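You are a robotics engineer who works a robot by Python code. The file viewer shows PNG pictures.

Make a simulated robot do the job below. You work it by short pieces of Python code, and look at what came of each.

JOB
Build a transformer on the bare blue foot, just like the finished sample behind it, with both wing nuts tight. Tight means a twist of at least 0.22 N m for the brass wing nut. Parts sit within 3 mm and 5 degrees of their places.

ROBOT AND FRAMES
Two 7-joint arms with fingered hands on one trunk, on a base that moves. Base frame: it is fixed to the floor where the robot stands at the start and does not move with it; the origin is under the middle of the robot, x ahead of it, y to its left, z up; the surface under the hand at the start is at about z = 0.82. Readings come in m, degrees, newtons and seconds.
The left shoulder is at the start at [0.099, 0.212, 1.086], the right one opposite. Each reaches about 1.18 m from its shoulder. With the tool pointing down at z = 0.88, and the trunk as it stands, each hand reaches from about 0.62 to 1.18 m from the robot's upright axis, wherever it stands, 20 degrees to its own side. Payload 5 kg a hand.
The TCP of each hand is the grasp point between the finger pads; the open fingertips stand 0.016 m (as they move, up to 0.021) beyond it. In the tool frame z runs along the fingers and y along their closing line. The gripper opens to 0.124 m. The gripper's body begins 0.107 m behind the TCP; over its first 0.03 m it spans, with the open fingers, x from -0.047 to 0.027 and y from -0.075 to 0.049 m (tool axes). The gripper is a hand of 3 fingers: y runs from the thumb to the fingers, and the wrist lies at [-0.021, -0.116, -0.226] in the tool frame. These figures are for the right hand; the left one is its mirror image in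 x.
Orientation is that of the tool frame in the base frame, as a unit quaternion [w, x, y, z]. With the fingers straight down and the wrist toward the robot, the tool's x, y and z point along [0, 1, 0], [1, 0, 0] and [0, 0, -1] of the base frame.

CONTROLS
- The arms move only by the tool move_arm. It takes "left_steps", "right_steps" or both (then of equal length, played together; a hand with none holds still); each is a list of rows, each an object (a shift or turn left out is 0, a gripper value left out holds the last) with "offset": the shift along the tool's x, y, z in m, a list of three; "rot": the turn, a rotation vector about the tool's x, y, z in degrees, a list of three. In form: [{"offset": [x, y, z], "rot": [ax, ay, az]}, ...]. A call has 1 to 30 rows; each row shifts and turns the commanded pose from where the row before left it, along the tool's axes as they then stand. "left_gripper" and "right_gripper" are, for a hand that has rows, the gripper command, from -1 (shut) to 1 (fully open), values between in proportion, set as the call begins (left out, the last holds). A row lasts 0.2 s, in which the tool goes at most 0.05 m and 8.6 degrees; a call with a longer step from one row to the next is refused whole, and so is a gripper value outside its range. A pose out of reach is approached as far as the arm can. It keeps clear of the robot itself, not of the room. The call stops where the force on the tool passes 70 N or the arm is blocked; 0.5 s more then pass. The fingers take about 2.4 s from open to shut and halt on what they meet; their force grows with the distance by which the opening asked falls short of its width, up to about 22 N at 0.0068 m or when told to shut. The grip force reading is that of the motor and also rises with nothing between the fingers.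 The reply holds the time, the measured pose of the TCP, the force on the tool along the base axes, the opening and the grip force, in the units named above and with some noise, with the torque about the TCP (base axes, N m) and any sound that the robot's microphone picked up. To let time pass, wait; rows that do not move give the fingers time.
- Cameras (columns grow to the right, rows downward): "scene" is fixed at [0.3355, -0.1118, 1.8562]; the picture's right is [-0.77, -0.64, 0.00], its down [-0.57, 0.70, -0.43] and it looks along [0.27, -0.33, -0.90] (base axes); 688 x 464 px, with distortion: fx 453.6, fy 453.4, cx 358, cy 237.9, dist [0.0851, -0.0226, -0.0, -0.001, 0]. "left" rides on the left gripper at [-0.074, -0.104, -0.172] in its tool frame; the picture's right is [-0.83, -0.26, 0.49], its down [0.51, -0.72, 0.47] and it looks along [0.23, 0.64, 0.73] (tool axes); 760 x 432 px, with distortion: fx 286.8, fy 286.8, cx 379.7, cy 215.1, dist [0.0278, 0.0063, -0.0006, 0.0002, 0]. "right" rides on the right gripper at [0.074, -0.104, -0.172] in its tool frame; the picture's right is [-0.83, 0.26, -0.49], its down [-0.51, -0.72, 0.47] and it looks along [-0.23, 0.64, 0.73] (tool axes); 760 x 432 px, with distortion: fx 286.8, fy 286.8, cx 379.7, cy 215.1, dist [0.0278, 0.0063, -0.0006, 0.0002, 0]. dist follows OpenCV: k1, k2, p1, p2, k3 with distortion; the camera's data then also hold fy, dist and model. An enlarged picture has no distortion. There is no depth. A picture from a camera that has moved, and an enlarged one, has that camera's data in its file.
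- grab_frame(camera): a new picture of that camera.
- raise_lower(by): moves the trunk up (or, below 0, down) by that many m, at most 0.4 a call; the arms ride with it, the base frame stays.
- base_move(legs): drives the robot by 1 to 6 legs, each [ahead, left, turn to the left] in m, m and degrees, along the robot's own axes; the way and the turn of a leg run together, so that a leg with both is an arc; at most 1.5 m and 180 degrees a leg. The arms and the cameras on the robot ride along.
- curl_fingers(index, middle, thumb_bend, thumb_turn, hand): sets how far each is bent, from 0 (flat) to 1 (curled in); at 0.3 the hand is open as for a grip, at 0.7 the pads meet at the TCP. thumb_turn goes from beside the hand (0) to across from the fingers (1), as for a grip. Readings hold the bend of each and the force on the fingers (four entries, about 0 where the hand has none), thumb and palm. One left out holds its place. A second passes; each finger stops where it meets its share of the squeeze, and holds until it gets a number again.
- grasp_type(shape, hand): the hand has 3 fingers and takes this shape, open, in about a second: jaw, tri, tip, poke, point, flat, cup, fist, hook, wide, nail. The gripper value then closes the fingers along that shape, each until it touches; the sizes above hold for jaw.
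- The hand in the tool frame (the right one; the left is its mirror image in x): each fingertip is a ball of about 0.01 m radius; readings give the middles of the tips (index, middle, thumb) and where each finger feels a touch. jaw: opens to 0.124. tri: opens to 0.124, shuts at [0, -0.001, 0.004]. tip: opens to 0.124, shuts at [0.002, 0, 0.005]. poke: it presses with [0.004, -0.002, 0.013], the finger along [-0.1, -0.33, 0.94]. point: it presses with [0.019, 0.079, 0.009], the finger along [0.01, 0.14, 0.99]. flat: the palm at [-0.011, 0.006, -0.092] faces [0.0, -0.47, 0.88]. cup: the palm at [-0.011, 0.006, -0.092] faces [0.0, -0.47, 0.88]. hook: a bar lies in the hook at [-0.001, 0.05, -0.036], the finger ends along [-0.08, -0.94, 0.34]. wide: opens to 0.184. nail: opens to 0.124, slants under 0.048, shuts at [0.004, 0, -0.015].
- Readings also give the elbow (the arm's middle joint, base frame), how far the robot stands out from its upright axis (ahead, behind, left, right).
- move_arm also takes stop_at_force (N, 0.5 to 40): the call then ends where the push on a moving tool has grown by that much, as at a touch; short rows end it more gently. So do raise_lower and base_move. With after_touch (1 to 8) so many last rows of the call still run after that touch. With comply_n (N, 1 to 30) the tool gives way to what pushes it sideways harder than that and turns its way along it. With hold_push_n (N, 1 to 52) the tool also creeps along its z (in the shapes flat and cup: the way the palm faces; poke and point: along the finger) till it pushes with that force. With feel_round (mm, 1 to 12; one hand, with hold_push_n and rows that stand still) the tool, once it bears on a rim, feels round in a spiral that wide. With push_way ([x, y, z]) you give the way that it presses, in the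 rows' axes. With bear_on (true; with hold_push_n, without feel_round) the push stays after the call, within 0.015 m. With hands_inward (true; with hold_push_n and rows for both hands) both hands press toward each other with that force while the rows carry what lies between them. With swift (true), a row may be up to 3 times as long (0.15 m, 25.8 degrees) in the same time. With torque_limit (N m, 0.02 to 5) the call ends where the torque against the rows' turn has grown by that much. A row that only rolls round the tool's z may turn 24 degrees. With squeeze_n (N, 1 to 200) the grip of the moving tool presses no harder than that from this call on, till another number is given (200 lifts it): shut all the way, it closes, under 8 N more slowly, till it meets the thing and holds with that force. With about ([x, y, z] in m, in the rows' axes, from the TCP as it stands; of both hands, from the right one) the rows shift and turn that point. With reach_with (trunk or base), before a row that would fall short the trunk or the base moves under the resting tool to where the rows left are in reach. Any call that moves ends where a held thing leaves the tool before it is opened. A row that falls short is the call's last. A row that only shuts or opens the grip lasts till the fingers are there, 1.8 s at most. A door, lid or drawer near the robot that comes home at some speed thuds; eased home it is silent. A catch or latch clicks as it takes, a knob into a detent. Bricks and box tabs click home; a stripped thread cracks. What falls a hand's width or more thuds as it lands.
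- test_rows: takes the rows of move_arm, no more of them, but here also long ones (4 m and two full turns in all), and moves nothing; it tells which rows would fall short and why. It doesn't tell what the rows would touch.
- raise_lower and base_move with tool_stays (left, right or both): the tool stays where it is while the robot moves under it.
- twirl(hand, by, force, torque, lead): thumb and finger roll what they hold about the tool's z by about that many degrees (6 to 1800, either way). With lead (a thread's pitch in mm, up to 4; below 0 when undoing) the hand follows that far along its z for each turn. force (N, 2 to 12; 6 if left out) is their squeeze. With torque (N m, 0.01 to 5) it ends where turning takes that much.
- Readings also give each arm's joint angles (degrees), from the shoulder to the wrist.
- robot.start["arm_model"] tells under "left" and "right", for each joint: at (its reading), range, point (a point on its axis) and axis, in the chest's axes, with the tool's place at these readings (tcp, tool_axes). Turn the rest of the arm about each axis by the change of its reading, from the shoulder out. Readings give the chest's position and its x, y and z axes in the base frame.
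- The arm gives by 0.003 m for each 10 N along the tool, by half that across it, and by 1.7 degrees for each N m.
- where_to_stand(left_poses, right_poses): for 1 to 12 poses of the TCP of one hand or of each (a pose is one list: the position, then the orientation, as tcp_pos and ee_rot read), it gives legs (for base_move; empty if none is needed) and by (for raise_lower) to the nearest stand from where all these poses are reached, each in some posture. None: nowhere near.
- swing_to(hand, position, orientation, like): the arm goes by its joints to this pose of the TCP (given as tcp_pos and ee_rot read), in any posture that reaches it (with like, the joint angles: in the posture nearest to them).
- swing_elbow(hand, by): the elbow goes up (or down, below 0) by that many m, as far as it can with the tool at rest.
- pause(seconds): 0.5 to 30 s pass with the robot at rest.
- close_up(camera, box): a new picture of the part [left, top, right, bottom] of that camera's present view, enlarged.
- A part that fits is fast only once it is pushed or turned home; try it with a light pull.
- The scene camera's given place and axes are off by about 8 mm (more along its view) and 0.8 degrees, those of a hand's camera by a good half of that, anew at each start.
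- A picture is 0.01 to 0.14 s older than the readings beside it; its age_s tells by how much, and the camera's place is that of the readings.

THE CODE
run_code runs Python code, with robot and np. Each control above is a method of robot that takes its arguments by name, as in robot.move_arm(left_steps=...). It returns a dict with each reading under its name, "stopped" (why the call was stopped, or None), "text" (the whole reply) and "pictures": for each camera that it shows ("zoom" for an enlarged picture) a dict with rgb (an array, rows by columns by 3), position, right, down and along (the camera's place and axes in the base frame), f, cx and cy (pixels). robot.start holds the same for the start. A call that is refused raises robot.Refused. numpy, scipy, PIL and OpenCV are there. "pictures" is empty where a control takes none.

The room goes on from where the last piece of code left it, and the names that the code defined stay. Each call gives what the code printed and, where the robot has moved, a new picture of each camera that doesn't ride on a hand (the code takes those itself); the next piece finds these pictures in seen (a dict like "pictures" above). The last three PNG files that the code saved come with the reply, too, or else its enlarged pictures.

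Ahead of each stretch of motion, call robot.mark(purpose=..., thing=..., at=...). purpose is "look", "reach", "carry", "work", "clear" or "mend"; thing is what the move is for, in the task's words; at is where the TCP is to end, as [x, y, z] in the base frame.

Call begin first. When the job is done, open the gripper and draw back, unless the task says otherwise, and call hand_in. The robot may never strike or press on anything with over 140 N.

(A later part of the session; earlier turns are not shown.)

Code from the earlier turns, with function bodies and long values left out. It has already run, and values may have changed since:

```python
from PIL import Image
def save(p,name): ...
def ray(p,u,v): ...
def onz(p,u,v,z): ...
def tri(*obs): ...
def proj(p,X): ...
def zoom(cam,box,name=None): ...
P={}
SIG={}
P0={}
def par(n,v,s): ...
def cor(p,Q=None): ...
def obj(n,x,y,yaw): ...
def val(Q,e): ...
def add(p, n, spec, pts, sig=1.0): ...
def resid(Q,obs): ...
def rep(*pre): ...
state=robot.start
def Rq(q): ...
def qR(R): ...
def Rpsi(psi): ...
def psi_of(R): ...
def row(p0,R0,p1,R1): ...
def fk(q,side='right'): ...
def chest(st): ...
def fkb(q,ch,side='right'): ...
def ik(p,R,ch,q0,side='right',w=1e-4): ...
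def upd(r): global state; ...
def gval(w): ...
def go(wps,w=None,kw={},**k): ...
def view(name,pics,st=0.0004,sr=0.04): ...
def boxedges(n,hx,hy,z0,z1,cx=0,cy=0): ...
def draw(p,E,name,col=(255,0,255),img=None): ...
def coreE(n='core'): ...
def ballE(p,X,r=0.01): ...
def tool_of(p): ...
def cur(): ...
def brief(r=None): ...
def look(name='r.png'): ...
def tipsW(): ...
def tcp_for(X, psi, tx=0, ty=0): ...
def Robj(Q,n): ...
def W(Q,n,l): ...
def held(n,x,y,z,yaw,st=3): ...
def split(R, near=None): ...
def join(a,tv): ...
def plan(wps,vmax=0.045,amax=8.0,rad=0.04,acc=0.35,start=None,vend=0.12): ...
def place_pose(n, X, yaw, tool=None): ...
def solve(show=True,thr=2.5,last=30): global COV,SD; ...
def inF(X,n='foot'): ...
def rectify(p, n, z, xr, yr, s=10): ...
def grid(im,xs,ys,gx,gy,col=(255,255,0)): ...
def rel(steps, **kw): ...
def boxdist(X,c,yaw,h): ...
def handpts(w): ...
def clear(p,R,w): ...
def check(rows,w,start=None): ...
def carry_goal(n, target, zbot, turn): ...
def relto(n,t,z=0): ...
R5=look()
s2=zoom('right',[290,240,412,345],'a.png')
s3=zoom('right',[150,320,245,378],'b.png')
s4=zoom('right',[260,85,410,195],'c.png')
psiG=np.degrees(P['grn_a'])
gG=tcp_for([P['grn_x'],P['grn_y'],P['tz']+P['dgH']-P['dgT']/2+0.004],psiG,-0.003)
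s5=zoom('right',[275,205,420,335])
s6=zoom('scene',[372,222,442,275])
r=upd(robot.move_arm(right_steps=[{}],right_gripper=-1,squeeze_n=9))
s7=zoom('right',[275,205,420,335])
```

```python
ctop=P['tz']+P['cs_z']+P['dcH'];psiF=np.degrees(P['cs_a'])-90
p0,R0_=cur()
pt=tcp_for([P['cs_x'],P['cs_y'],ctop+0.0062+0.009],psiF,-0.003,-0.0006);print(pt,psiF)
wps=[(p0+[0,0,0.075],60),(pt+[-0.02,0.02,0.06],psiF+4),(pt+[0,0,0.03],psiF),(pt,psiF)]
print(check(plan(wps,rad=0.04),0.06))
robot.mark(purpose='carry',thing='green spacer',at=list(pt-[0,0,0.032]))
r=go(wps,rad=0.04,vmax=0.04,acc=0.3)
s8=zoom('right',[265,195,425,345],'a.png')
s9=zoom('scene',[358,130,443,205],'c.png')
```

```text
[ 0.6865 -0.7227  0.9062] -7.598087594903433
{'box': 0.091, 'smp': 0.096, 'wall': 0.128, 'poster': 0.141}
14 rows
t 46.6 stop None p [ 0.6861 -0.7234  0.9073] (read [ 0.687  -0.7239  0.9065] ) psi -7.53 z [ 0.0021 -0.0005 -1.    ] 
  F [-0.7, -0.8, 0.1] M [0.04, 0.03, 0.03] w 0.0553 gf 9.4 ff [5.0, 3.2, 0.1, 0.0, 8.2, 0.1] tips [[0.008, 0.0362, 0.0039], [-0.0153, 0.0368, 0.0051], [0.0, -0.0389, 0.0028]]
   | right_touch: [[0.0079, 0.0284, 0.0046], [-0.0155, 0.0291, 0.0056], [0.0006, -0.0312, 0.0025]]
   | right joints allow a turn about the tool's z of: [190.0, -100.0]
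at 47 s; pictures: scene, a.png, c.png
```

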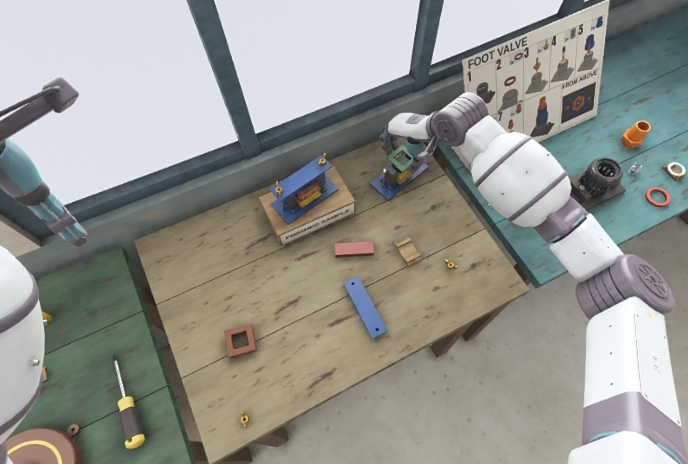

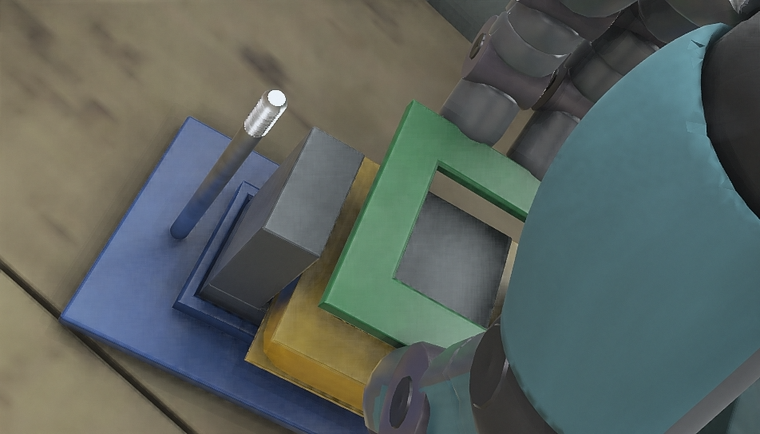

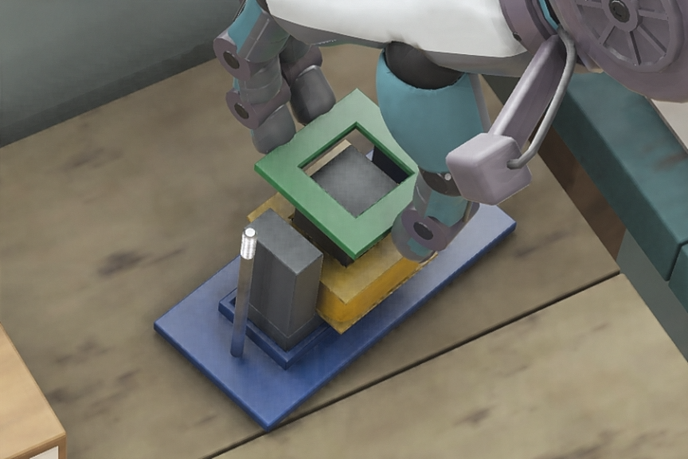

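```python
view('v10',[s8],0.001,0.06)
add(s8,'foot',('dfL','dfW','dfT'),[(189,116),(60,317)])
add(s8,'foot',('dpL','dpW','dpH'),[(244,181),(177,303)])
add(s8,'foot',('dsX',0,'dsH'),[(276,98)])
add(s8,'cs',('dcL','dcD','dcH'),[(315,126),(264,229)])
add(s8,'cs',('dcO','dcD','dcH'),[(364,156),(318,257)])
add(s8,'cs',('dcC','dcD','dcH'),[(511,240)])
held('hg',0.686,-0.7266,0.901,-7.5)
add(s8,'hg',('dgX','dgY','dgT'),[(414,99),(324,301)])
add(s8,'hg',('dgX','dgY',0),[(319,306)])
add(s8,'hg',('dghX','dghY','dgT'),[(438,160),(393,277)])
add(s9,'hg',('dgX','dgY','dgT'),[(254,165),(357,88),(355,256)])
add(s9,'hg',('dghX','dghY','dgT'),[(297,169),(357,121),(356,218)])
solve(last=22);rep('v10','hg','cs');relto('hg','cs')
pt,Rt=carry_goal('hg','cs',ctop,0);print(pt,split(Rt),cur()[0],split(cur()[1]))
```

```text
rms 0.7572894998010756 last 0.8128897937695803
v10_t0=0.1(0.5) v10_r0=0.01(0.06) v10_t1=-0.1(0.5) v10_r1=0.00(0.06) v10_t2=-0.3(0.5) v10_r2=0.01(0.06)
hg_x=684.6(0.9) hg_y=-725.5(0.8) hg_a=-8.37(0.25) hg_z=81.0(1.0) hg_r0=0.04(0.66) hg_r1=-0.42(0.67)
cs_x=685.4(0.8) cs_y=-725.6(0.8) cs_a=82.36(0.16) cs_z=7.8(0.6)
hg in cs [-0.0344  0.8937 73.2224] yaw -0.7337436902633101 lean [-0.0958  0.4116]
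[ 0.687  -0.7235  0.8973] (np.float64(-6.799361703170387), array([-0.0719,  0.302 ])) [ 0.6861 -0.7234  0.9073] (np.float64(-7.53324867241568), array([-0.0278, -0.1177]))
at 47 s; pictures: none, as the robot has not moved
```

```python
Rt=join(-6.9,[0,0])
robot.mark(purpose='carry',thing='green spacer',at=[pt[0],pt[1],0.8743])
r=go([(pt+[0,0,0.005],Rt),(pt+[0,0,-0.024],Rt)],vmax=0.005,rad=0.001,amax=2,acc=0.6,vend=0.5,kw=dict(stop_at_force=4))
s10=zoom('right',[255,185,425,345],'a.png')
s11=zoom('scene',[358,130,443,205],'c.png')
```

```text
8 rows
t 48.0 stop stopped in row 5 (right hand): the force on the tool changed by as much as was asked; the commanded pose now lies on the row's line, as far along as the tool got p [ 0.6872 -0.7245  0.8954] (read [ 0.6877 -0.723   0.8961] ) psi -7.02 z [ 0.0006 -0.0004 -1.    ] 
  F [0.2, -0.1, -0.1] M [0.03, 0.02, -0.02] w 0.0542 gf 9.2 ff [5.2, 3.2, 0.0, 0.1, 8.3, 0.1] tips [[0.0085, 0.0357, 0.0049], [-0.0146, 0.0359, 0.0051], [-0.0002, -0.04, 0.0031]]
   | right_touch: [[0.0099, 0.0283, 0.0057], [-0.0156, 0.0293, 0.0052], [-0.0012, -0.0298, 0.0032]]
   | right joints allow a turn about the tool's z of: [110.0, -100.0]
   | stopped in row 5 (right hand): the force on the tool changed by as much as was asked; the commanded pose now lies on the row's line, as far along as the tool got
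at 48 s; pictures: scene, a.png, c.png
```

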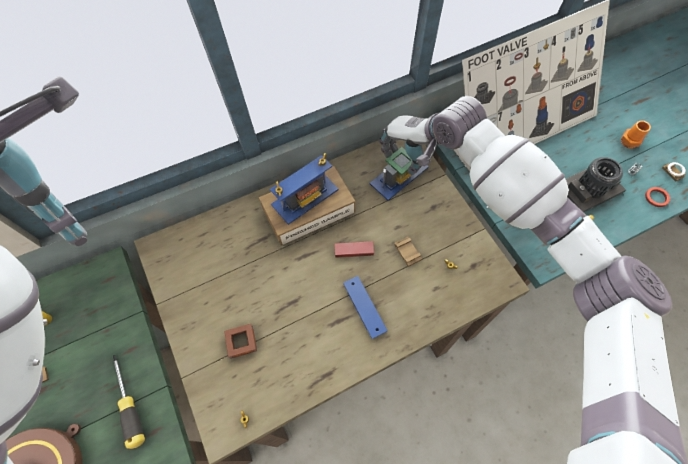

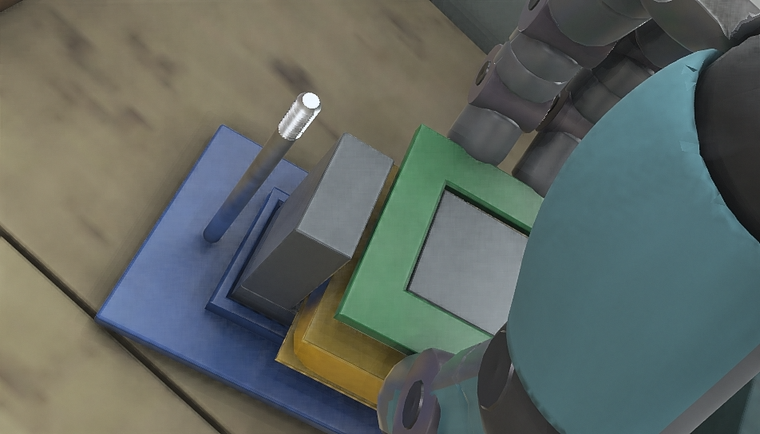

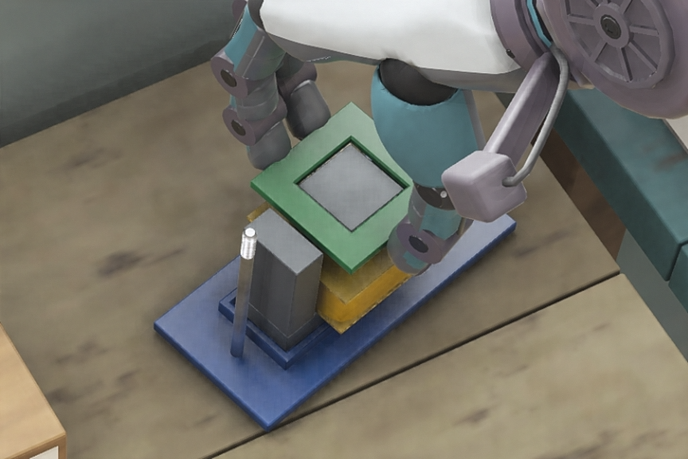

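```python
s12=zoom('right',[338,235,418,305]);Image.fromarray(np.clip(s12['rgb']*1.4,0,255).astype(np.uint8)).save('a.png')
s13=zoom('scene',[386,143,420,173]);Image.fromarray(np.clip(s13['rgb']*1.4,0,255).astype(np.uint8)).save('b.png')
view('v11',[s10,s12],0.001,0.06)
add(s10,'foot',('dfL','dfW','dfT'),[(222,124),(96,316)])
add(s10,'foot',('dpL','dpW','dpH'),[(277,187),(209,303)])
add(s10,'foot',('dsX',0,'dsH'),[(310,101)])
add(s10,'cs',('dcL','dcD','dcH'),[(345,134),(296,229)])
add(s10,'cs',('dcO','dcD','dcH'),[(393,162),(351,258)])
held('hg2',0.686,-0.7266,0.890,-7.5)
add(s10,'hg2',('dgX','dgY','dgT'),[(424,124),(340,313)])
add(s10,'hg2',('dgX','dgY',0),[(335,318)])
add(s10,'hg2',('dghX','dghY','dgT'),[(446,180),(404,290)])
add(s11,'hg2',('dgX','dgY','dgT'),[(250,181),(353,101),(351,269)])
add(s11,'hg2',('dghX','dghY','dgT'),[(293,183),(352,135),(352,232)])
solve(last=22);rep('v11','hg2','cs');relto('hg2','cs')
```

```text
rms 0.7626723829282311 last 0.8126787185122933
 off right foot ('dpL', 'dpW', 'dpH') [277. 187.] [-3.0976  0.0059]
v11_t0=0.5(0.5) v11_r0=0.01(0.06) v11_t1=0.6(0.4) v11_r1=-0.00(0.06) v11_t2=0.6(0.5) v11_r2=0.02(0.06)
hg2_x=685.6(0.9) hg2_y=-726.2(0.8) hg2_a=-7.88(0.26) hg2_z=69.4(1.0) hg2_r0=-1.60(0.69) hg2_r1=0.01(0.70)
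cs_x=685.4(0.8) cs_y=-725.7(0.8) cs_a=82.36(0.15) cs_z=7.6(0.5)
hg2 in cs [-0.4979 -0.2939 61.7779] yaw -0.24297621891967935 lean [1.5914 0.2044]
at 48 s; pictures: a.png, b.png
```

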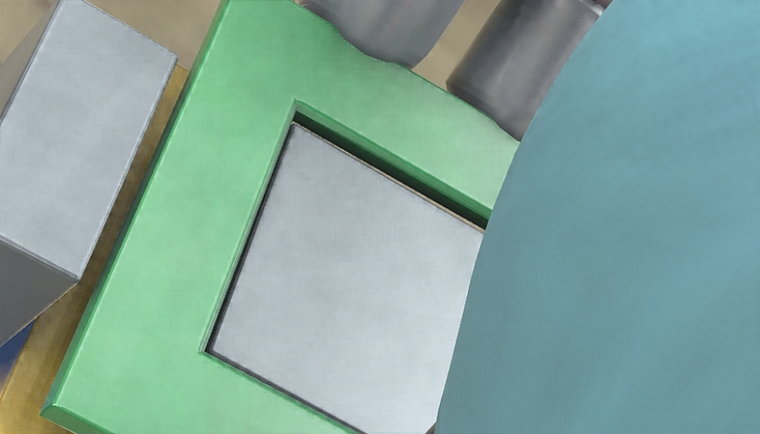

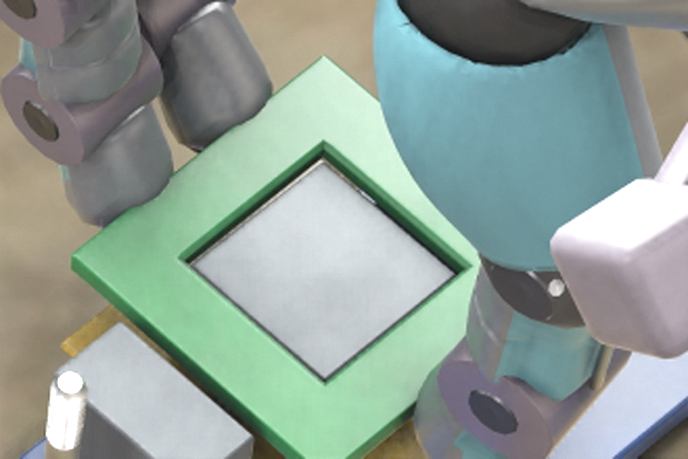

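```python
r=rel([(-0.0003,0.0004,-0.001),(0,0,-0.003),(0,0,-0.004),(0,0,-0.005),(0,0,-0.004),(0,0,-0.003),(0,0,-0.002)],stop_at_force=6)
s14=zoom('right',[255,185,425,345],'a.png')
s15=zoom('scene',[358,130,443,205],'c.png')
```

```text
t 49.7 stop None p [ 0.6887 -0.7241  0.8751] (read [ 0.6883 -0.7227  0.8745] ) psi -7.07 z [ 0.0024 -0.0007 -1.    ] 
  F [0.2, -0.2, 1.2] M [0.01, -0.01, -0.01] w 0.0541 gf 9.0 ff [5.2, 3.2, 0.0, 0.1, 7.8, 0.0] tips [[0.0085, 0.0357, 0.0049], [-0.0146, 0.0359, 0.0051], [-0.0001, -0.0392, 0.0044]]
   | right_touch: [[0.0088, 0.0297, 0.0049], [-0.0153, 0.0295, 0.005], [0.0, -0.0319, 0.0036]]
   | right joints allow a turn about the tool's z of: [180.0, -90.0]
at 50 s; pictures: scene, a.png, c.png
```

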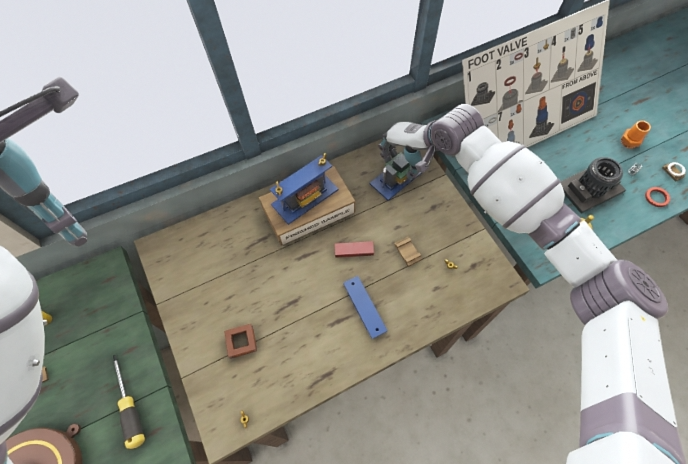

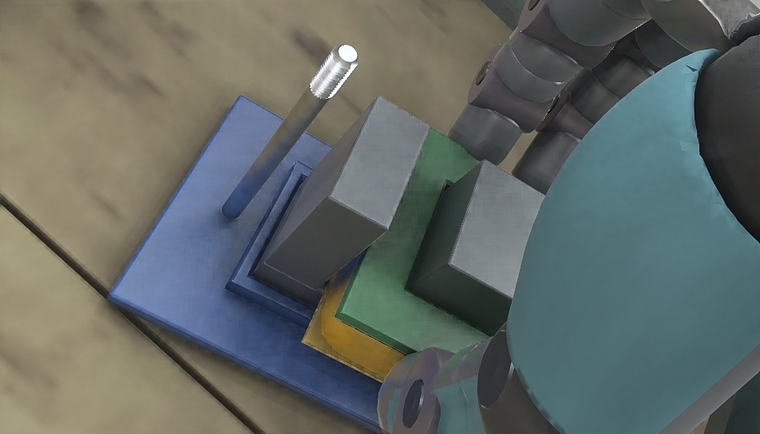

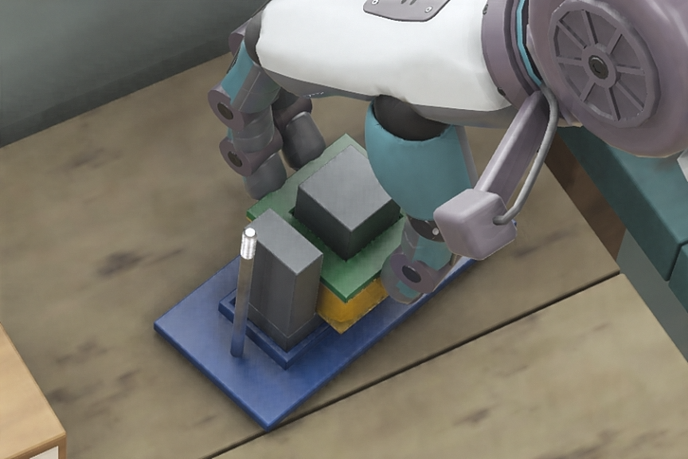

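```python
psiB=np.degrees(P['brn_a'])-90;gB=tcp_for([P['brn_x'],P['brn_y'],P['tz']+0.0175],psiB,-0.003);print(gB,psiB)
p0,R0_=cur()
wps=[(p0+[0,0,0.09],-7),((0.625,-0.48,0.975),-18),(gB+[-0.005,-0.015,0.10],psiB),(gB+[0,0,0.042],psiB)]
rows=plan(wps,rad=0.05,vmax=0.048);print(len(rows),check(rows,0.085),robot.test_rows(right_steps=rows)['text'][:100])
robot.mark(purpose='clear',thing='green spacer',at=list(p0+[0,0,0.09]))
r=upd(robot.move_arm(right_steps=[{}],right_gripper=gval(0.078)));brief(r)
robot.mark(purpose='reach',thing='brown coil',at=list(gB))
r=go(wps,rad=0.05,vmax=0.048)
t1=zoom('right',[290,240,412,345],'a.png')
t2=zoom('scene',[362,135,440,205],'c.png')
R6=look()
```

```text
[ 0.6902 -0.1375  0.8372] -34.33662675189126
18 {'box': 0.075, 'smp': 0.032, 'wall': 0.114, 'poster': 0.137} every row is in reach
right fingertips at the last pose, as now bent (base frame): [[0.722, -0.151, 
t 51.1 stop None p [ 0.6883 -0.7227  0.8737] (read [ 0.6869 -0.7246  0.873 ] ) psi -7.04 z [ 0.0023 -0.0005 -1.    ] 
  F [0.3, -0.2, -0.3] M [-0.04, 0.02, 0.01] w 0.0774 gf 0.1 ff [0.0, 0.0, 0.1, 0.0, 0.0, 0.0] tips [[0.0086, 0.0497, 0.0048], [-0.0154, 0.0487, 0.0055], [-0.0001, -0.0491, 0.0039]]
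   | right_mean force: [0.26, -0.14, 0.8]
   | right joints allow a turn about the tool's z of: [180.0, -90.0]
18 rows
t 55.2 stop None p [ 0.6884 -0.1386  0.8802] (read [ 0.6893 -0.1385  0.8801] ) psi -34.23 z [-0.0078  0.0007 -1.    ] 
  F [-0.3, 0.0, -0.2] M [-0.01, 0.0, 0.0] w 0.0774 gf 0.0 ff [0.0, 0.0, 0.0, 0.0, 0.0, 0.1] tips [[0.0086, 0.0497, 0.0048], [-0.0154, 0.0487, 0.0055], [-0.0001, -0.0491, 0.0039]]
   | right joints allow a turn about the tool's z of: [10.0, -260.0]
at 55 s; pictures: scene, a.png, c.png, r.png
```

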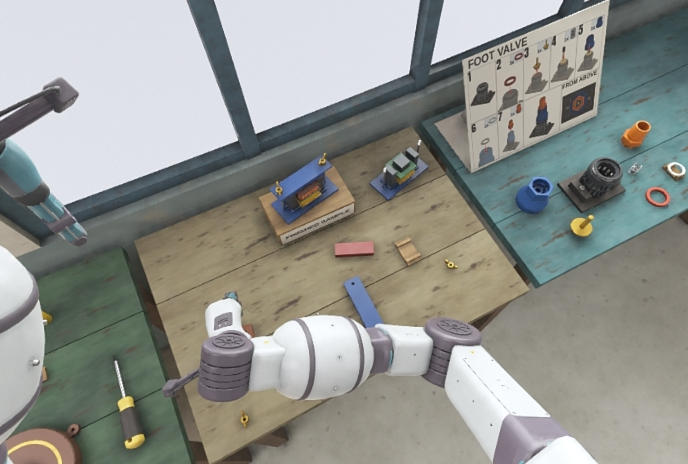

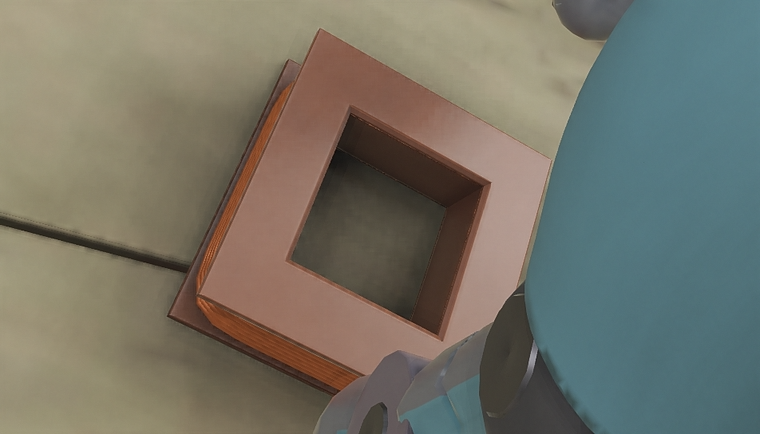

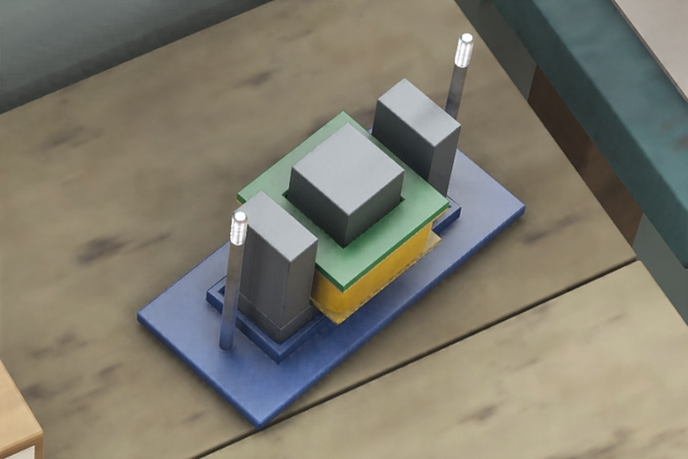

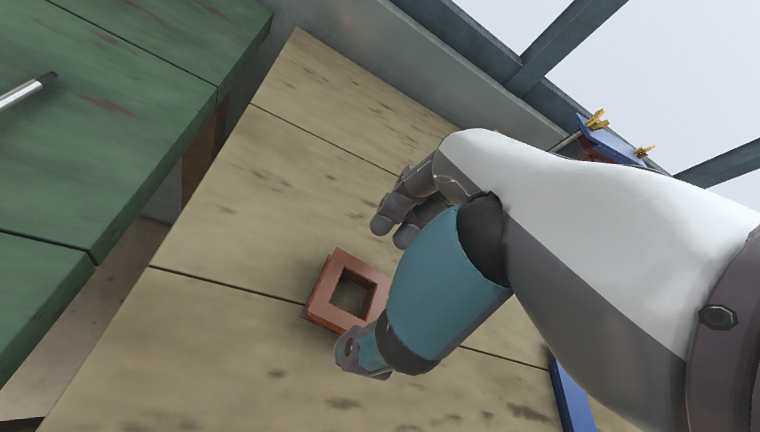

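```python
view('v12',[t1,R6],0.0008,0.06)
add(t1,'brn',('dbrX','dbrY','dbrH'),[(321,27),(552,160),(198,295)])
add(t1,'brn',('dbrX','dbrY','dfl'),[(289,59),(168,315)])
add(t1,'brn',('dbrhX','dbrhY','dbrH'),[(350,104),(491,182),(443,341),(286,260)])
solve(last=9);rep('right','v12','tz','brn')
psiB=np.degrees(P['brn_a'])-90;gB=tcp_for([P['brn_x'],P['brn_y'],P['tz']+0.017],psiB,-0.003);print(gB,psiB)
robot.mark(purpose='reach',thing='brown coil',at=list(gB))
r=go([(gB+[0,0,0.02],psiB),(gB,psiB)],vmax=0.016,rad=0.01,w=0.072)
t3=zoom('right',[275,205,420,335]);draw(t3,boxedges('brn',P['dbrX'],P['dbrY'],0,P['dbrH'])+sum([ballE(t3,x) for x in tipsW()],[]),'a.png');
if abs(state['right_contact_force'][2])<2.5:
    r=upd(robot.move_arm(right_steps=[{}],right_gripper=-1,squeeze_n=14));brief(r)
    t4=zoom('right',[275,205,420,335]);draw(t4,boxedges('brn',P['dbrX'],P['dbrY'],0,P['dbrH']),'b.png');
```

```text
rms 0.7592379613041511 last 0.5827501902184659
right_t0=4.1(1.5) right_r0=0.45(0.06) right_t1=-0.5(1.4) right_r1=0.48(0.06) right_t2=1.9(1.9) right_r2=-0.29(0.06)
v12_t0=0.4(0.6) v12_r0=0.00(0.06) v12_t1=0.1(0.6) v12_r1=-0.00(0.06) v12_t2=-0.3(0.5) v12_r2=0.00(0.06)
tz=819.9(2.7)
brn_x=688.0(0.8) brn_y=-139.8(0.8) brn_a=55.71(0.09)
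[ 0.6897 -0.1373  0.8369] -34.29212423796847
6 rows
t 56.7 stop None p [ 0.6898 -0.1371  0.8358] (read [ 0.6893 -0.137   0.8359] ) psi -34.28 z [ 0.002   0.0034 -1.    ] 
  F [0.7, 0.7, 1.5] M [-0.04, -0.02, 0.03] w 0.0727 gf 0.1 ff [0.1, 0.7, 0.0, 0.0, 0.0, 0.0] tips [[0.0094, 0.0453, 0.0053], [-0.016, 0.046, 0.005], [-0.0006, -0.0469, 0.0046]]
   | right_touch: [-, [-0.0109, 0.0449, 0.0161], -]
   | right joints allow a turn about the tool's z of: [60.0, -260.0]
t 58.2 stop None p [ 0.6899 -0.1373  0.8358] (read [ 0.6894 -0.1372  0.836 ] ) psi -34.32 z [ 0.0032  0.0037 -1.    ] 
  F [0.3, -1.0, 1.5] M [-0.07, -0.14, 0.0] w 0.0541 gf 14.0 ff [9.6, 4.4, 0.1, 0.0, 12.3, 0.0] tips [[0.0088, 0.036, 0.0056], [-0.016, 0.0368, 0.0053], [-0.0004, -0.0392, 0.0031]]
   | right_mean force: [0.45, -0.09, 0.64]
   | right_touch: [[0.0084, 0.0312, 0.0078], [-0.0165, 0.0311, 0.005], [-0.0006, -0.0306, 0.0043]]
   | right joints allow a turn about the tool's z of: [60.0, -260.0]
at 58 s; pictures: scene, a.png, b.png
```

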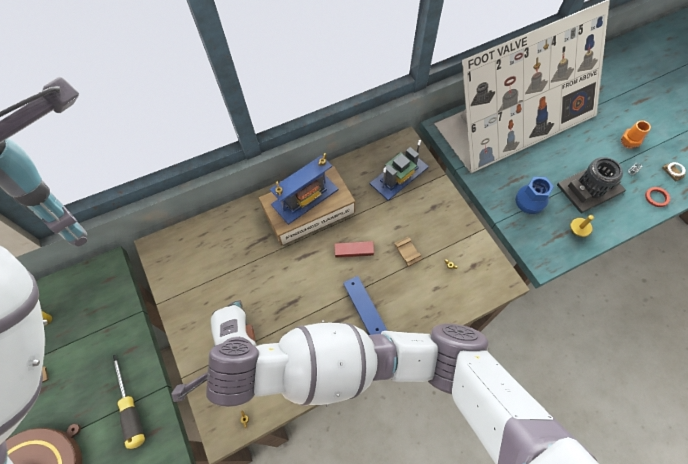

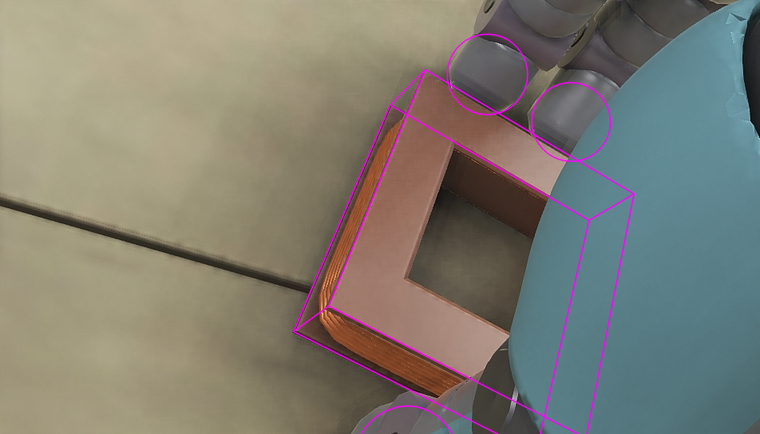

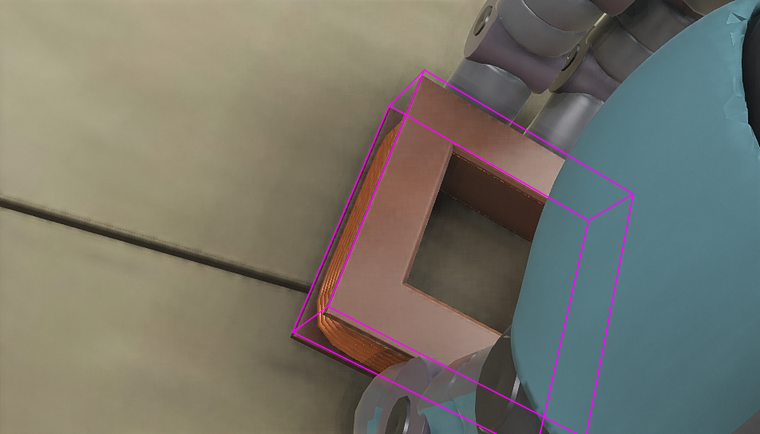

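```python
P0['tz']=0.8197;SIG['tz']=0.0006;solve(show=False)
ctop=P['tz']+P['cs_z']+P['dcH'];psiF=np.degrees(P['cs_a'])-90
p0,R0_=cur();print(R0_.inv().apply(W(P,'brn',(0,0,0))-p0))
pt=tcp_for([P['cs_x'],P['cs_y'],ctop+0.0161+0.008],psiF,-0.003,-0.0008);print(pt,psiF)
wps=[(p0+[-0.005,-0.005,0.09],-33),((0.625,-0.46,0.975),-18),(pt+[-0.01,0.025,0.06],psiF),(pt+[0,0,0.025],psiF),(pt,psiF)]
print(check(plan(wps,rad=0.05),0.06))
robot.mark(purpose='carry',thing='brown coil',at=list(pt-[0,0,0.027]))
r=go(wps,rad=0.05,vmax=0.045,acc=0.3)
t5=zoom('right',[265,195,425,345],'a.png')
t6=zoom('scene',[358,130,443,205],'c.png')
```

```text
[-0.0032 -0.0001  0.0161]
[ 0.6865 -0.7225  0.9146] -7.602384589476216
{'box': 0.079, 'smp': 0.043, 'wall': 0.128, 'poster': 0.142}
19 rows
t 62.3 stop None p [ 0.6866 -0.7226  0.9157] (read [ 0.6865 -0.7225  0.916 ] ) psi -7.92 z [-0.003  -0.0018 -1.    ] 
  F [1.4, -1.2, -2.0] M [0.03, 0.02, 0.03] w 0.0527 gf 13.7 ff [8.4, 4.5, 0.0, 0.0, 12.9, 0.0] tips [[0.0088, 0.036, 0.0056], [-0.016, 0.0368, 0.0053], [-0.0004, -0.0392, 0.0031]]
   | right_touch: [[0.009, 0.0285, 0.0055], [-0.0158, 0.0292, 0.0043], [-0.0004, -0.031, 0.0034]]
   | right joints allow a turn about the tool's z of: [100.0, -100.0]
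at 62 s; pictures: scene, a.png, c.png
```

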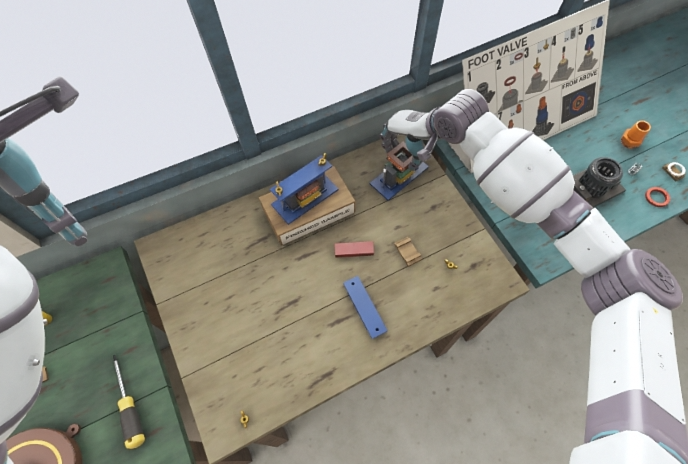

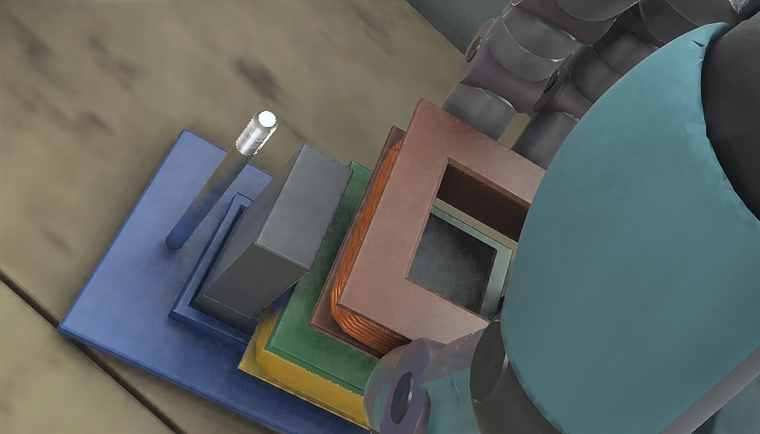

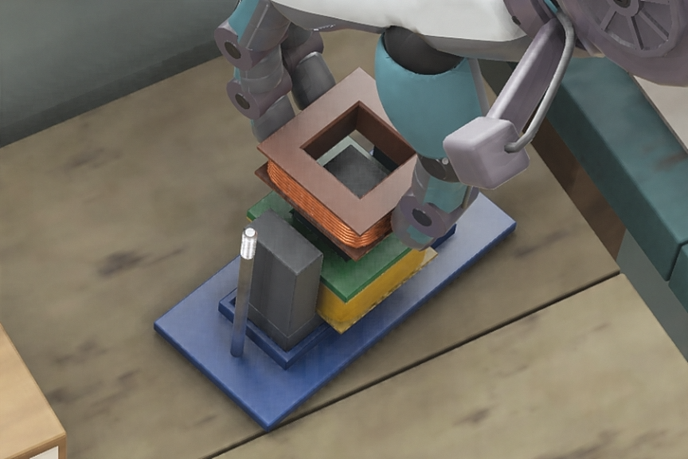

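```python
view('v13',[t5],0.001,0.06)
add(t5,'foot',('dfL','dfW','dfT'),[(185,128),(58,326)])
add(t5,'foot',('dpL','dpW','dpH'),[(238,193),(172,312)])
add(t5,'foot',('dsX',0,'dsH'),[(267,119)])
add(t5,'cs',('dcL','dcD','dcH'),[(305,143),(254,243)])
add(t5,'cs',('dcO','dcD','dcH'),[(353,171),(309,271)])
held('hb',0.686,-0.7266,0.899,-7.5)
add(t5,'hb',('dbrX','dbrY','dbrH'),[(422,97),(337,304)])
add(t5,'hb',('dbrX','dbrY','dfl'),[(394,125),(309,323)])
add(t5,'hb',('dbrhX','dbrhY','dbrH'),[(448,156),(404,279)])
add(t6,'hb',('dbrX','dbrY','dbrH'),[(257,147),(360,67),(360,235)])
add(t6,'hb',('dbrhX','dbrhY','dbrH'),[(299,148),(360,100),(360,199)])
add(t6,'hb',('dbrX','dbrY','dfl'),[(254,173),(355,260)])
solve(last=23);rep('v13','hb','cs');relto('hb','cs')
ctop=P['tz']+P['cs_z']+P['dcH']
pt,Rt=carry_goal('hb','cs',ctop,0);print(pt,split(Rt),cur()[0],split(cur()[1]))
```

```text
rms 0.7564143565571882 last 0.6640294803292146
v13_t0=-0.1(0.4) v13_r0=0.00(0.06) v13_t1=-0.2(0.4) v13_r1=0.03(0.05) v13_t2=0.3(0.5) v13_r2=0.04(0.06)
hb_x=684.4(0.7) hb_y=-726.0(0.7) hb_a=-7.84(0.21) hb_z=78.7(0.8) hb_r0=-0.45(0.47) hb_r1=0.18(0.42)
cs_x=685.3(0.7) cs_y=-725.3(0.7) cs_a=82.38(0.14) cs_z=7.6(0.5)
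hb in cs [-0.8071  0.8755 71.0752] yaw -0.22440234325395636 lean [ 0.4741 -0.1192]
[ 0.6875 -0.722   0.9079] (np.float64(-7.692441132512502), array([ 0.3484, -0.0092])) [ 0.6866 -0.7226  0.9157] (np.float64(-7.917351912071532), array([-0.1057,  0.1704]))
at 62 s; pictures: none, as the robot has not moved
```

```python
Rt=join(-7.65,[0.2,0])
robot.mark(purpose='carry',thing='brown coil',at=[pt[0],pt[1],0.888])
r=go([(pt+[0,0,0.004],Rt),(pt+[0,0,-0.0225],Rt)],vmax=0.0045,rad=0.001,amax=2,acc=0.6,vend=0.5,kw=dict(stop_at_force=7))
t7=zoom('right',[255,185,425,345],'a.png')
t8=zoom('scene',[358,130,443,205],'c.png')
```

```text
8 rows
t 64.3 stop None p [ 0.6886 -0.7213  0.8886] (read [ 0.687  -0.7215  0.8884] ) psi -7.20 z [ 0.006   0.0034 -1.    ] 
  F [0.0, -0.6, 2.4] M [0.0, -0.01, 0.0] w 0.0523 gf 14.1 ff [8.7, 4.8, 0.0, 0.0, 13.4, 0.0] tips [[0.0088, 0.036, 0.0056], [-0.016, 0.036, 0.0048], [-0.0004, -0.0392, 0.0031]]
   | right_touch: [[0.0092, 0.0291, 0.0054], [-0.0157, 0.0292, 0.0046], [-0.0002, -0.0309, 0.0032]]
   | right joints allow a turn about the tool's z of: [110.0, -100.0]
at 64 s; pictures: scene, a.png, c.png
```

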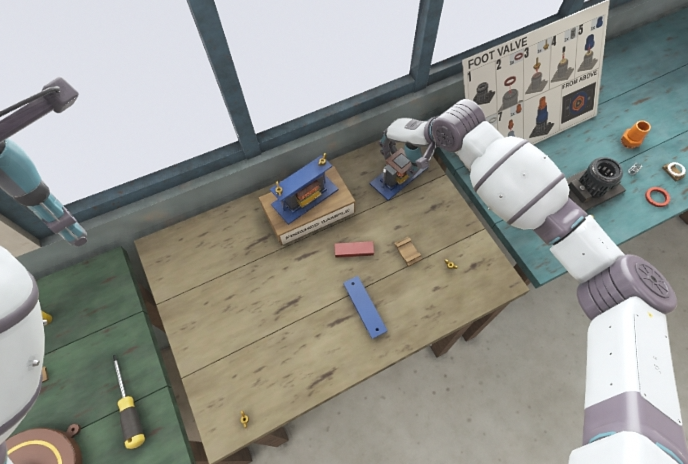

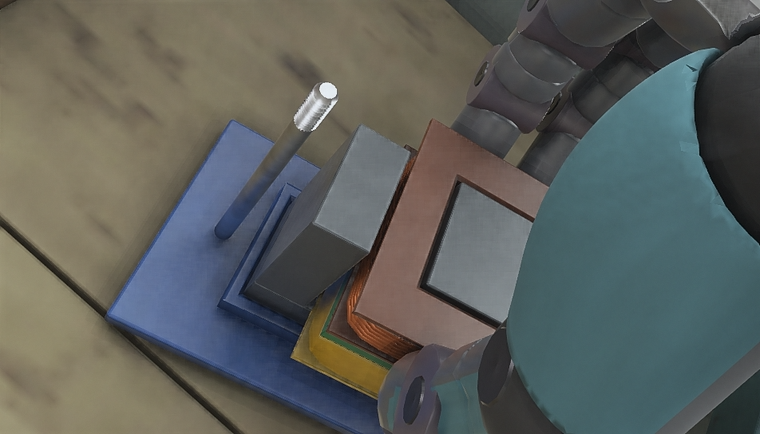

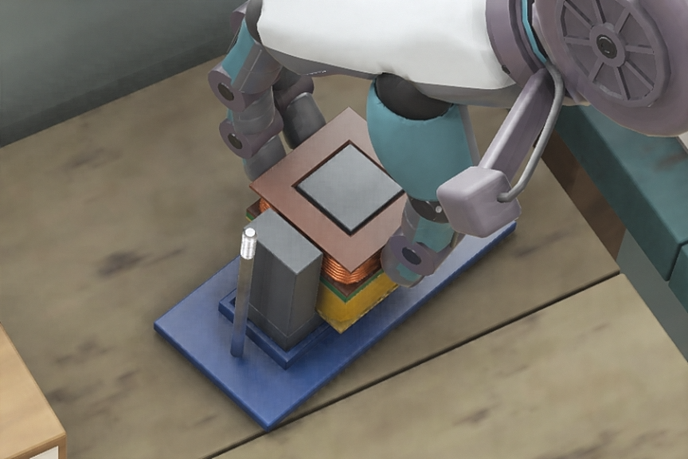

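```python
psiR=np.degrees(P['red_a'])-90;gR=tcp_for([P['red_x'],P['red_y'],P['tz']+0.0165],psiR,-0.002);print(gR,psiR,clear(gR,Rpsi(psiR),0.05))
p0,R0_=cur()
wps=[(p0+[0,0,0.075],-7),(gR+[-0.012,-0.03,0.12],psiR+8),(gR+[-0.004,0.004,0.04],psiR)]
rows=plan(wps,rad=0.045,vmax=0.045);print(len(rows),check(rows,0.07),robot.test_rows(right_steps=rows)['text'][:100])
```

```text
[ 0.6386 -0.4752  0.8362] -46.65713679683951 {'box': np.float64(0.02565472527930193), 'smp': np.float64(0.06620943337543282), 'wall': np.float64(0.2724865991415566), 'poster': np.float64(0.34851621563293594)}
11 {'box': 0.035, 'smp': 0.048, 'wall': 0.122, 'poster': 0.142} every row is in reach
right fingertips at the last pose, as now bent (base frame): [[0.665, -0.491,
at 64 s; pictures: scene
```

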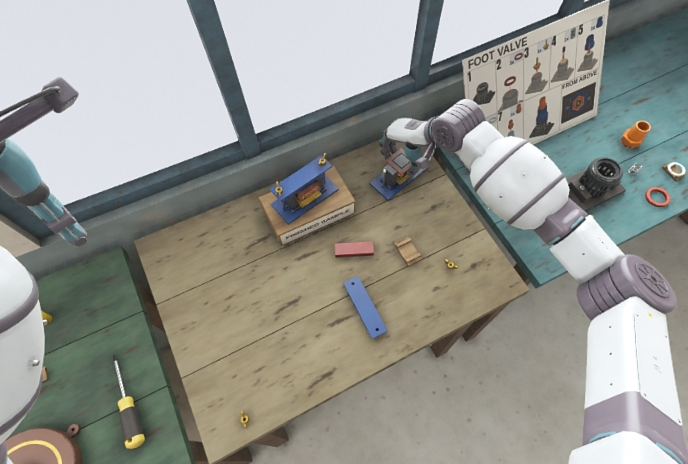

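```python
robot.mark(purpose='clear',thing='brown coil',at=list(p0+[0,0,0.075]))
r=upd(robot.move_arm(right_steps=[{}],right_gripper=gval(0.074)));brief(r)
robot.mark(purpose='reach',thing='red yoke',at=list(gR))
r=go(wps,rad=0.045,vmax=0.045)
a1=zoom('right',[265,225,415,345],'a.png')
a2=zoom('scene',[362,135,440,205],'c.png')
R7=look()
```

```text
t 66.5 stop None p [ 0.6887 -0.7214  0.8888] (read [ 0.687  -0.7216  0.8887] ) psi -7.18 z [ 0.0045  0.0034 -1.    ] 
  F [0.0, 0.4, 0.4] M [-0.02, 0.01, 0.01] w 0.0751 gf 0.1 ff [0.1, 0.1, 0.1, 0.0, 0.0, 0.0] tips [[0.0084, 0.0478, 0.005], [-0.0158, 0.0451, 0.005], [-0.0003, -0.0481, 0.004]]
   | right_mean force: [0.08, 0.04, -0.69]
   | right joints allow a turn about the tool's z of: [110.0, -100.0]
11 rows
t 68.9 stop None p [ 0.6337 -0.4715  0.8733] (read [ 0.6338 -0.4707  0.8749] ) psi -46.65 z [-0.0004 -0.0017 -1.    ] 
  F [1.4, -0.1, 0.2] M [0.0, -0.01, 0.02] w 0.0755 gf 0.0 ff [0.1, 0.1, 0.0, 0.0, 0.0, 0.0] tips [[0.0084, 0.0478, 0.005], [-0.0158, 0.0451, 0.005], [-0.0003, -0.0481, 0.004]]
   | right joints allow a turn about the tool's z of: [30.0, -250.0]
at 69 s; pictures: scene, a.png, c.png, r.png
```

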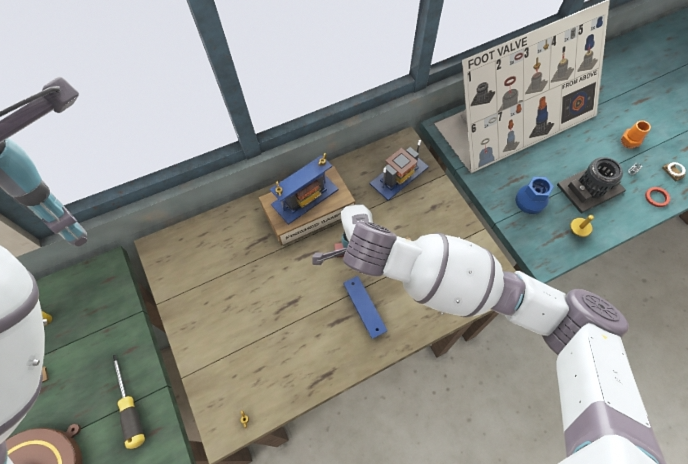

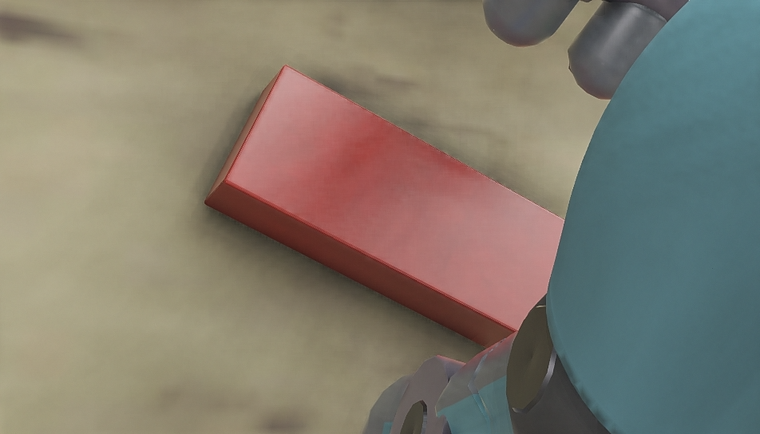

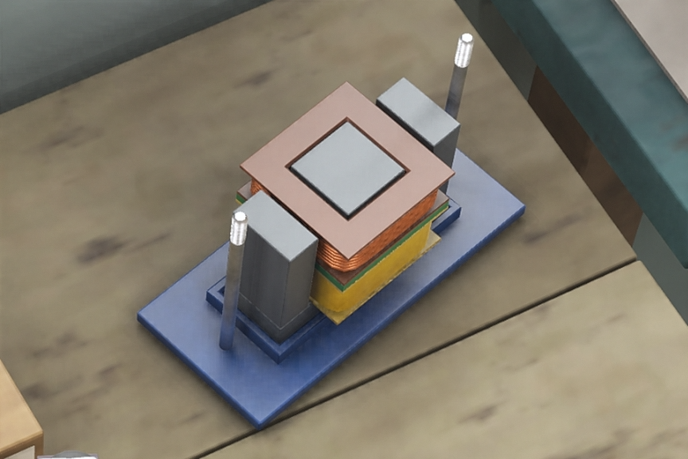

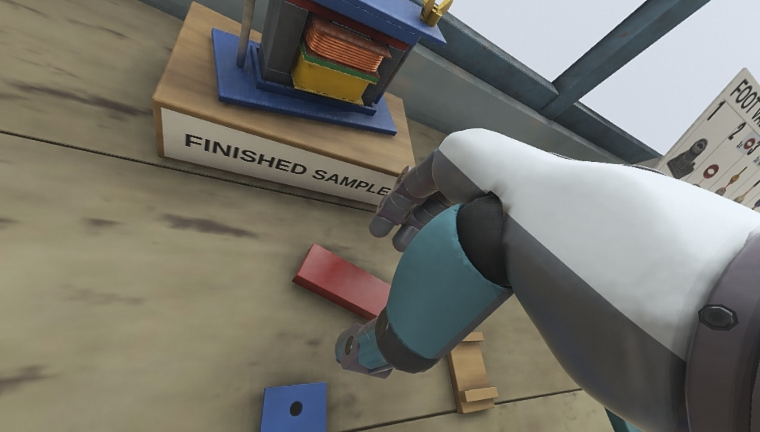

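```python
a3=zoom('right',[235,0,455,125]);Image.fromarray(np.clip(a3['rgb']*1.35,0,255).astype(np.uint8)).save('a.png')
view('v14',[a1,R7,a3],0.0008,0.06)
add(a1,'red',('drL','drW','drH'),[(286,65),(225,180)])
add(a1,'red',('drL','drW',0),[(205,202)])
obj('bs',P['cs_x'],P['cs_y'],-7.6);par('bs_z',0.0518,0.003);P0['bs_x']=P['cs_x'];P0['bs_y']=P['cs_y'];SIG['bs_x']=SIG['bs_y']=0.0005
add(a2,'bs',('dbrX','dbrY','dbrH'),[(240,166),(347,82),(455,172),(347,257)])
solve(last=7);rep('v14','red','dr','bs','cs');relto('bs','cs',P['dbrH'])
b1=zoom('scene',[380,143,420,183],'b.png')
```

```text
rms 0.7572614325418848 last 0.7572772167485378
v14_t0=-0.4(0.5) v14_r0=-0.01(0.06) v14_t1=-0.4(0.5) v14_r1=0.01(0.06) v14_t2=0.3(0.7) v14_r2=-0.00(0.06)
red_x=637.2(0.5) red_y=-476.7(0.5) red_a=43.29(0.18)
drL=47.9(0.2) drW=15.6(0.1) drH=15.0(0.5)
bs_x=685.5(0.4) bs_y=-725.3(0.5) bs_a=-7.47(0.32) bs_z=51.7(1.1)
cs_x=685.2(0.5) cs_y=-725.4(0.6) cs_a=82.37(0.14) cs_z=7.7(0.5)
bs in cs [ 0.1508 -0.287  63.0823] yaw 0.1650653184183568 lean [0. 0.]
at 69 s; pictures: a.png, b.png
```

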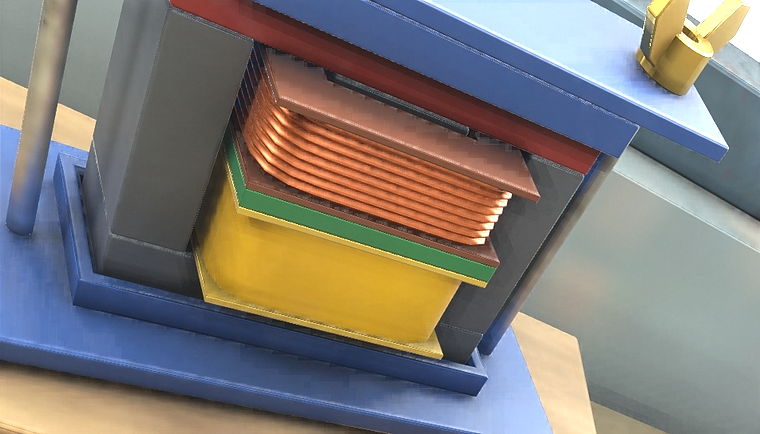

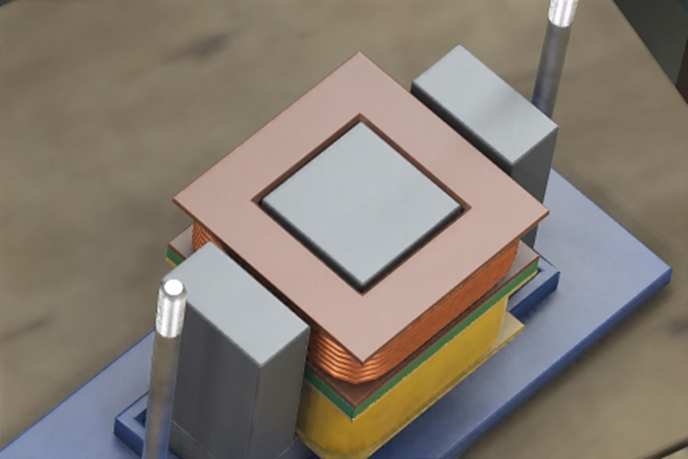

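```python
psiR=np.degrees(P['red_a'])-90;gR=tcp_for([P['red_x'],P['red_y'],P['tz']+0.0168],psiR,-0.0015,-0.0003);print(gR,psiR)
robot.mark(purpose='reach',thing='red yoke',at=list(gR))
r=go([(gR+[0,0,0.02],psiR),(gR,psiR)],vmax=0.014,rad=0.01,w=0.046)
a4=zoom('right',[255,195,420,335]);draw(a4,boxedges('red',P['drL'],P['drW'],0,P['drH'])+sum([ballE(a4,x) for x in tipsW()],[]),'a.png');
```

```text
[ 0.6385 -0.4759  0.8365] -46.705996753455565
6 rows
t 70.4 stop None p [ 0.6381 -0.4765  0.8366] (read [ 0.6387 -0.4755  0.8369] ) psi -46.62 z [-0.0013 -0.0006 -1.    ] 
  F [-0.8, 0.0, 0.2] M [-0.03, 0.01, 0.02] w 0.0467 gf 0.1 ff [0.1, 0.1, 0.1, 0.1, 0.0, 0.1] tips [[0.009, 0.0321, 0.0047], [-0.0162, 0.033, 0.0046], [0.0006, -0.0337, 0.003]]
   | right joints allow a turn about the tool's z of: [30.0, -240.0]
at 70 s; pictures: scene, a.png
```

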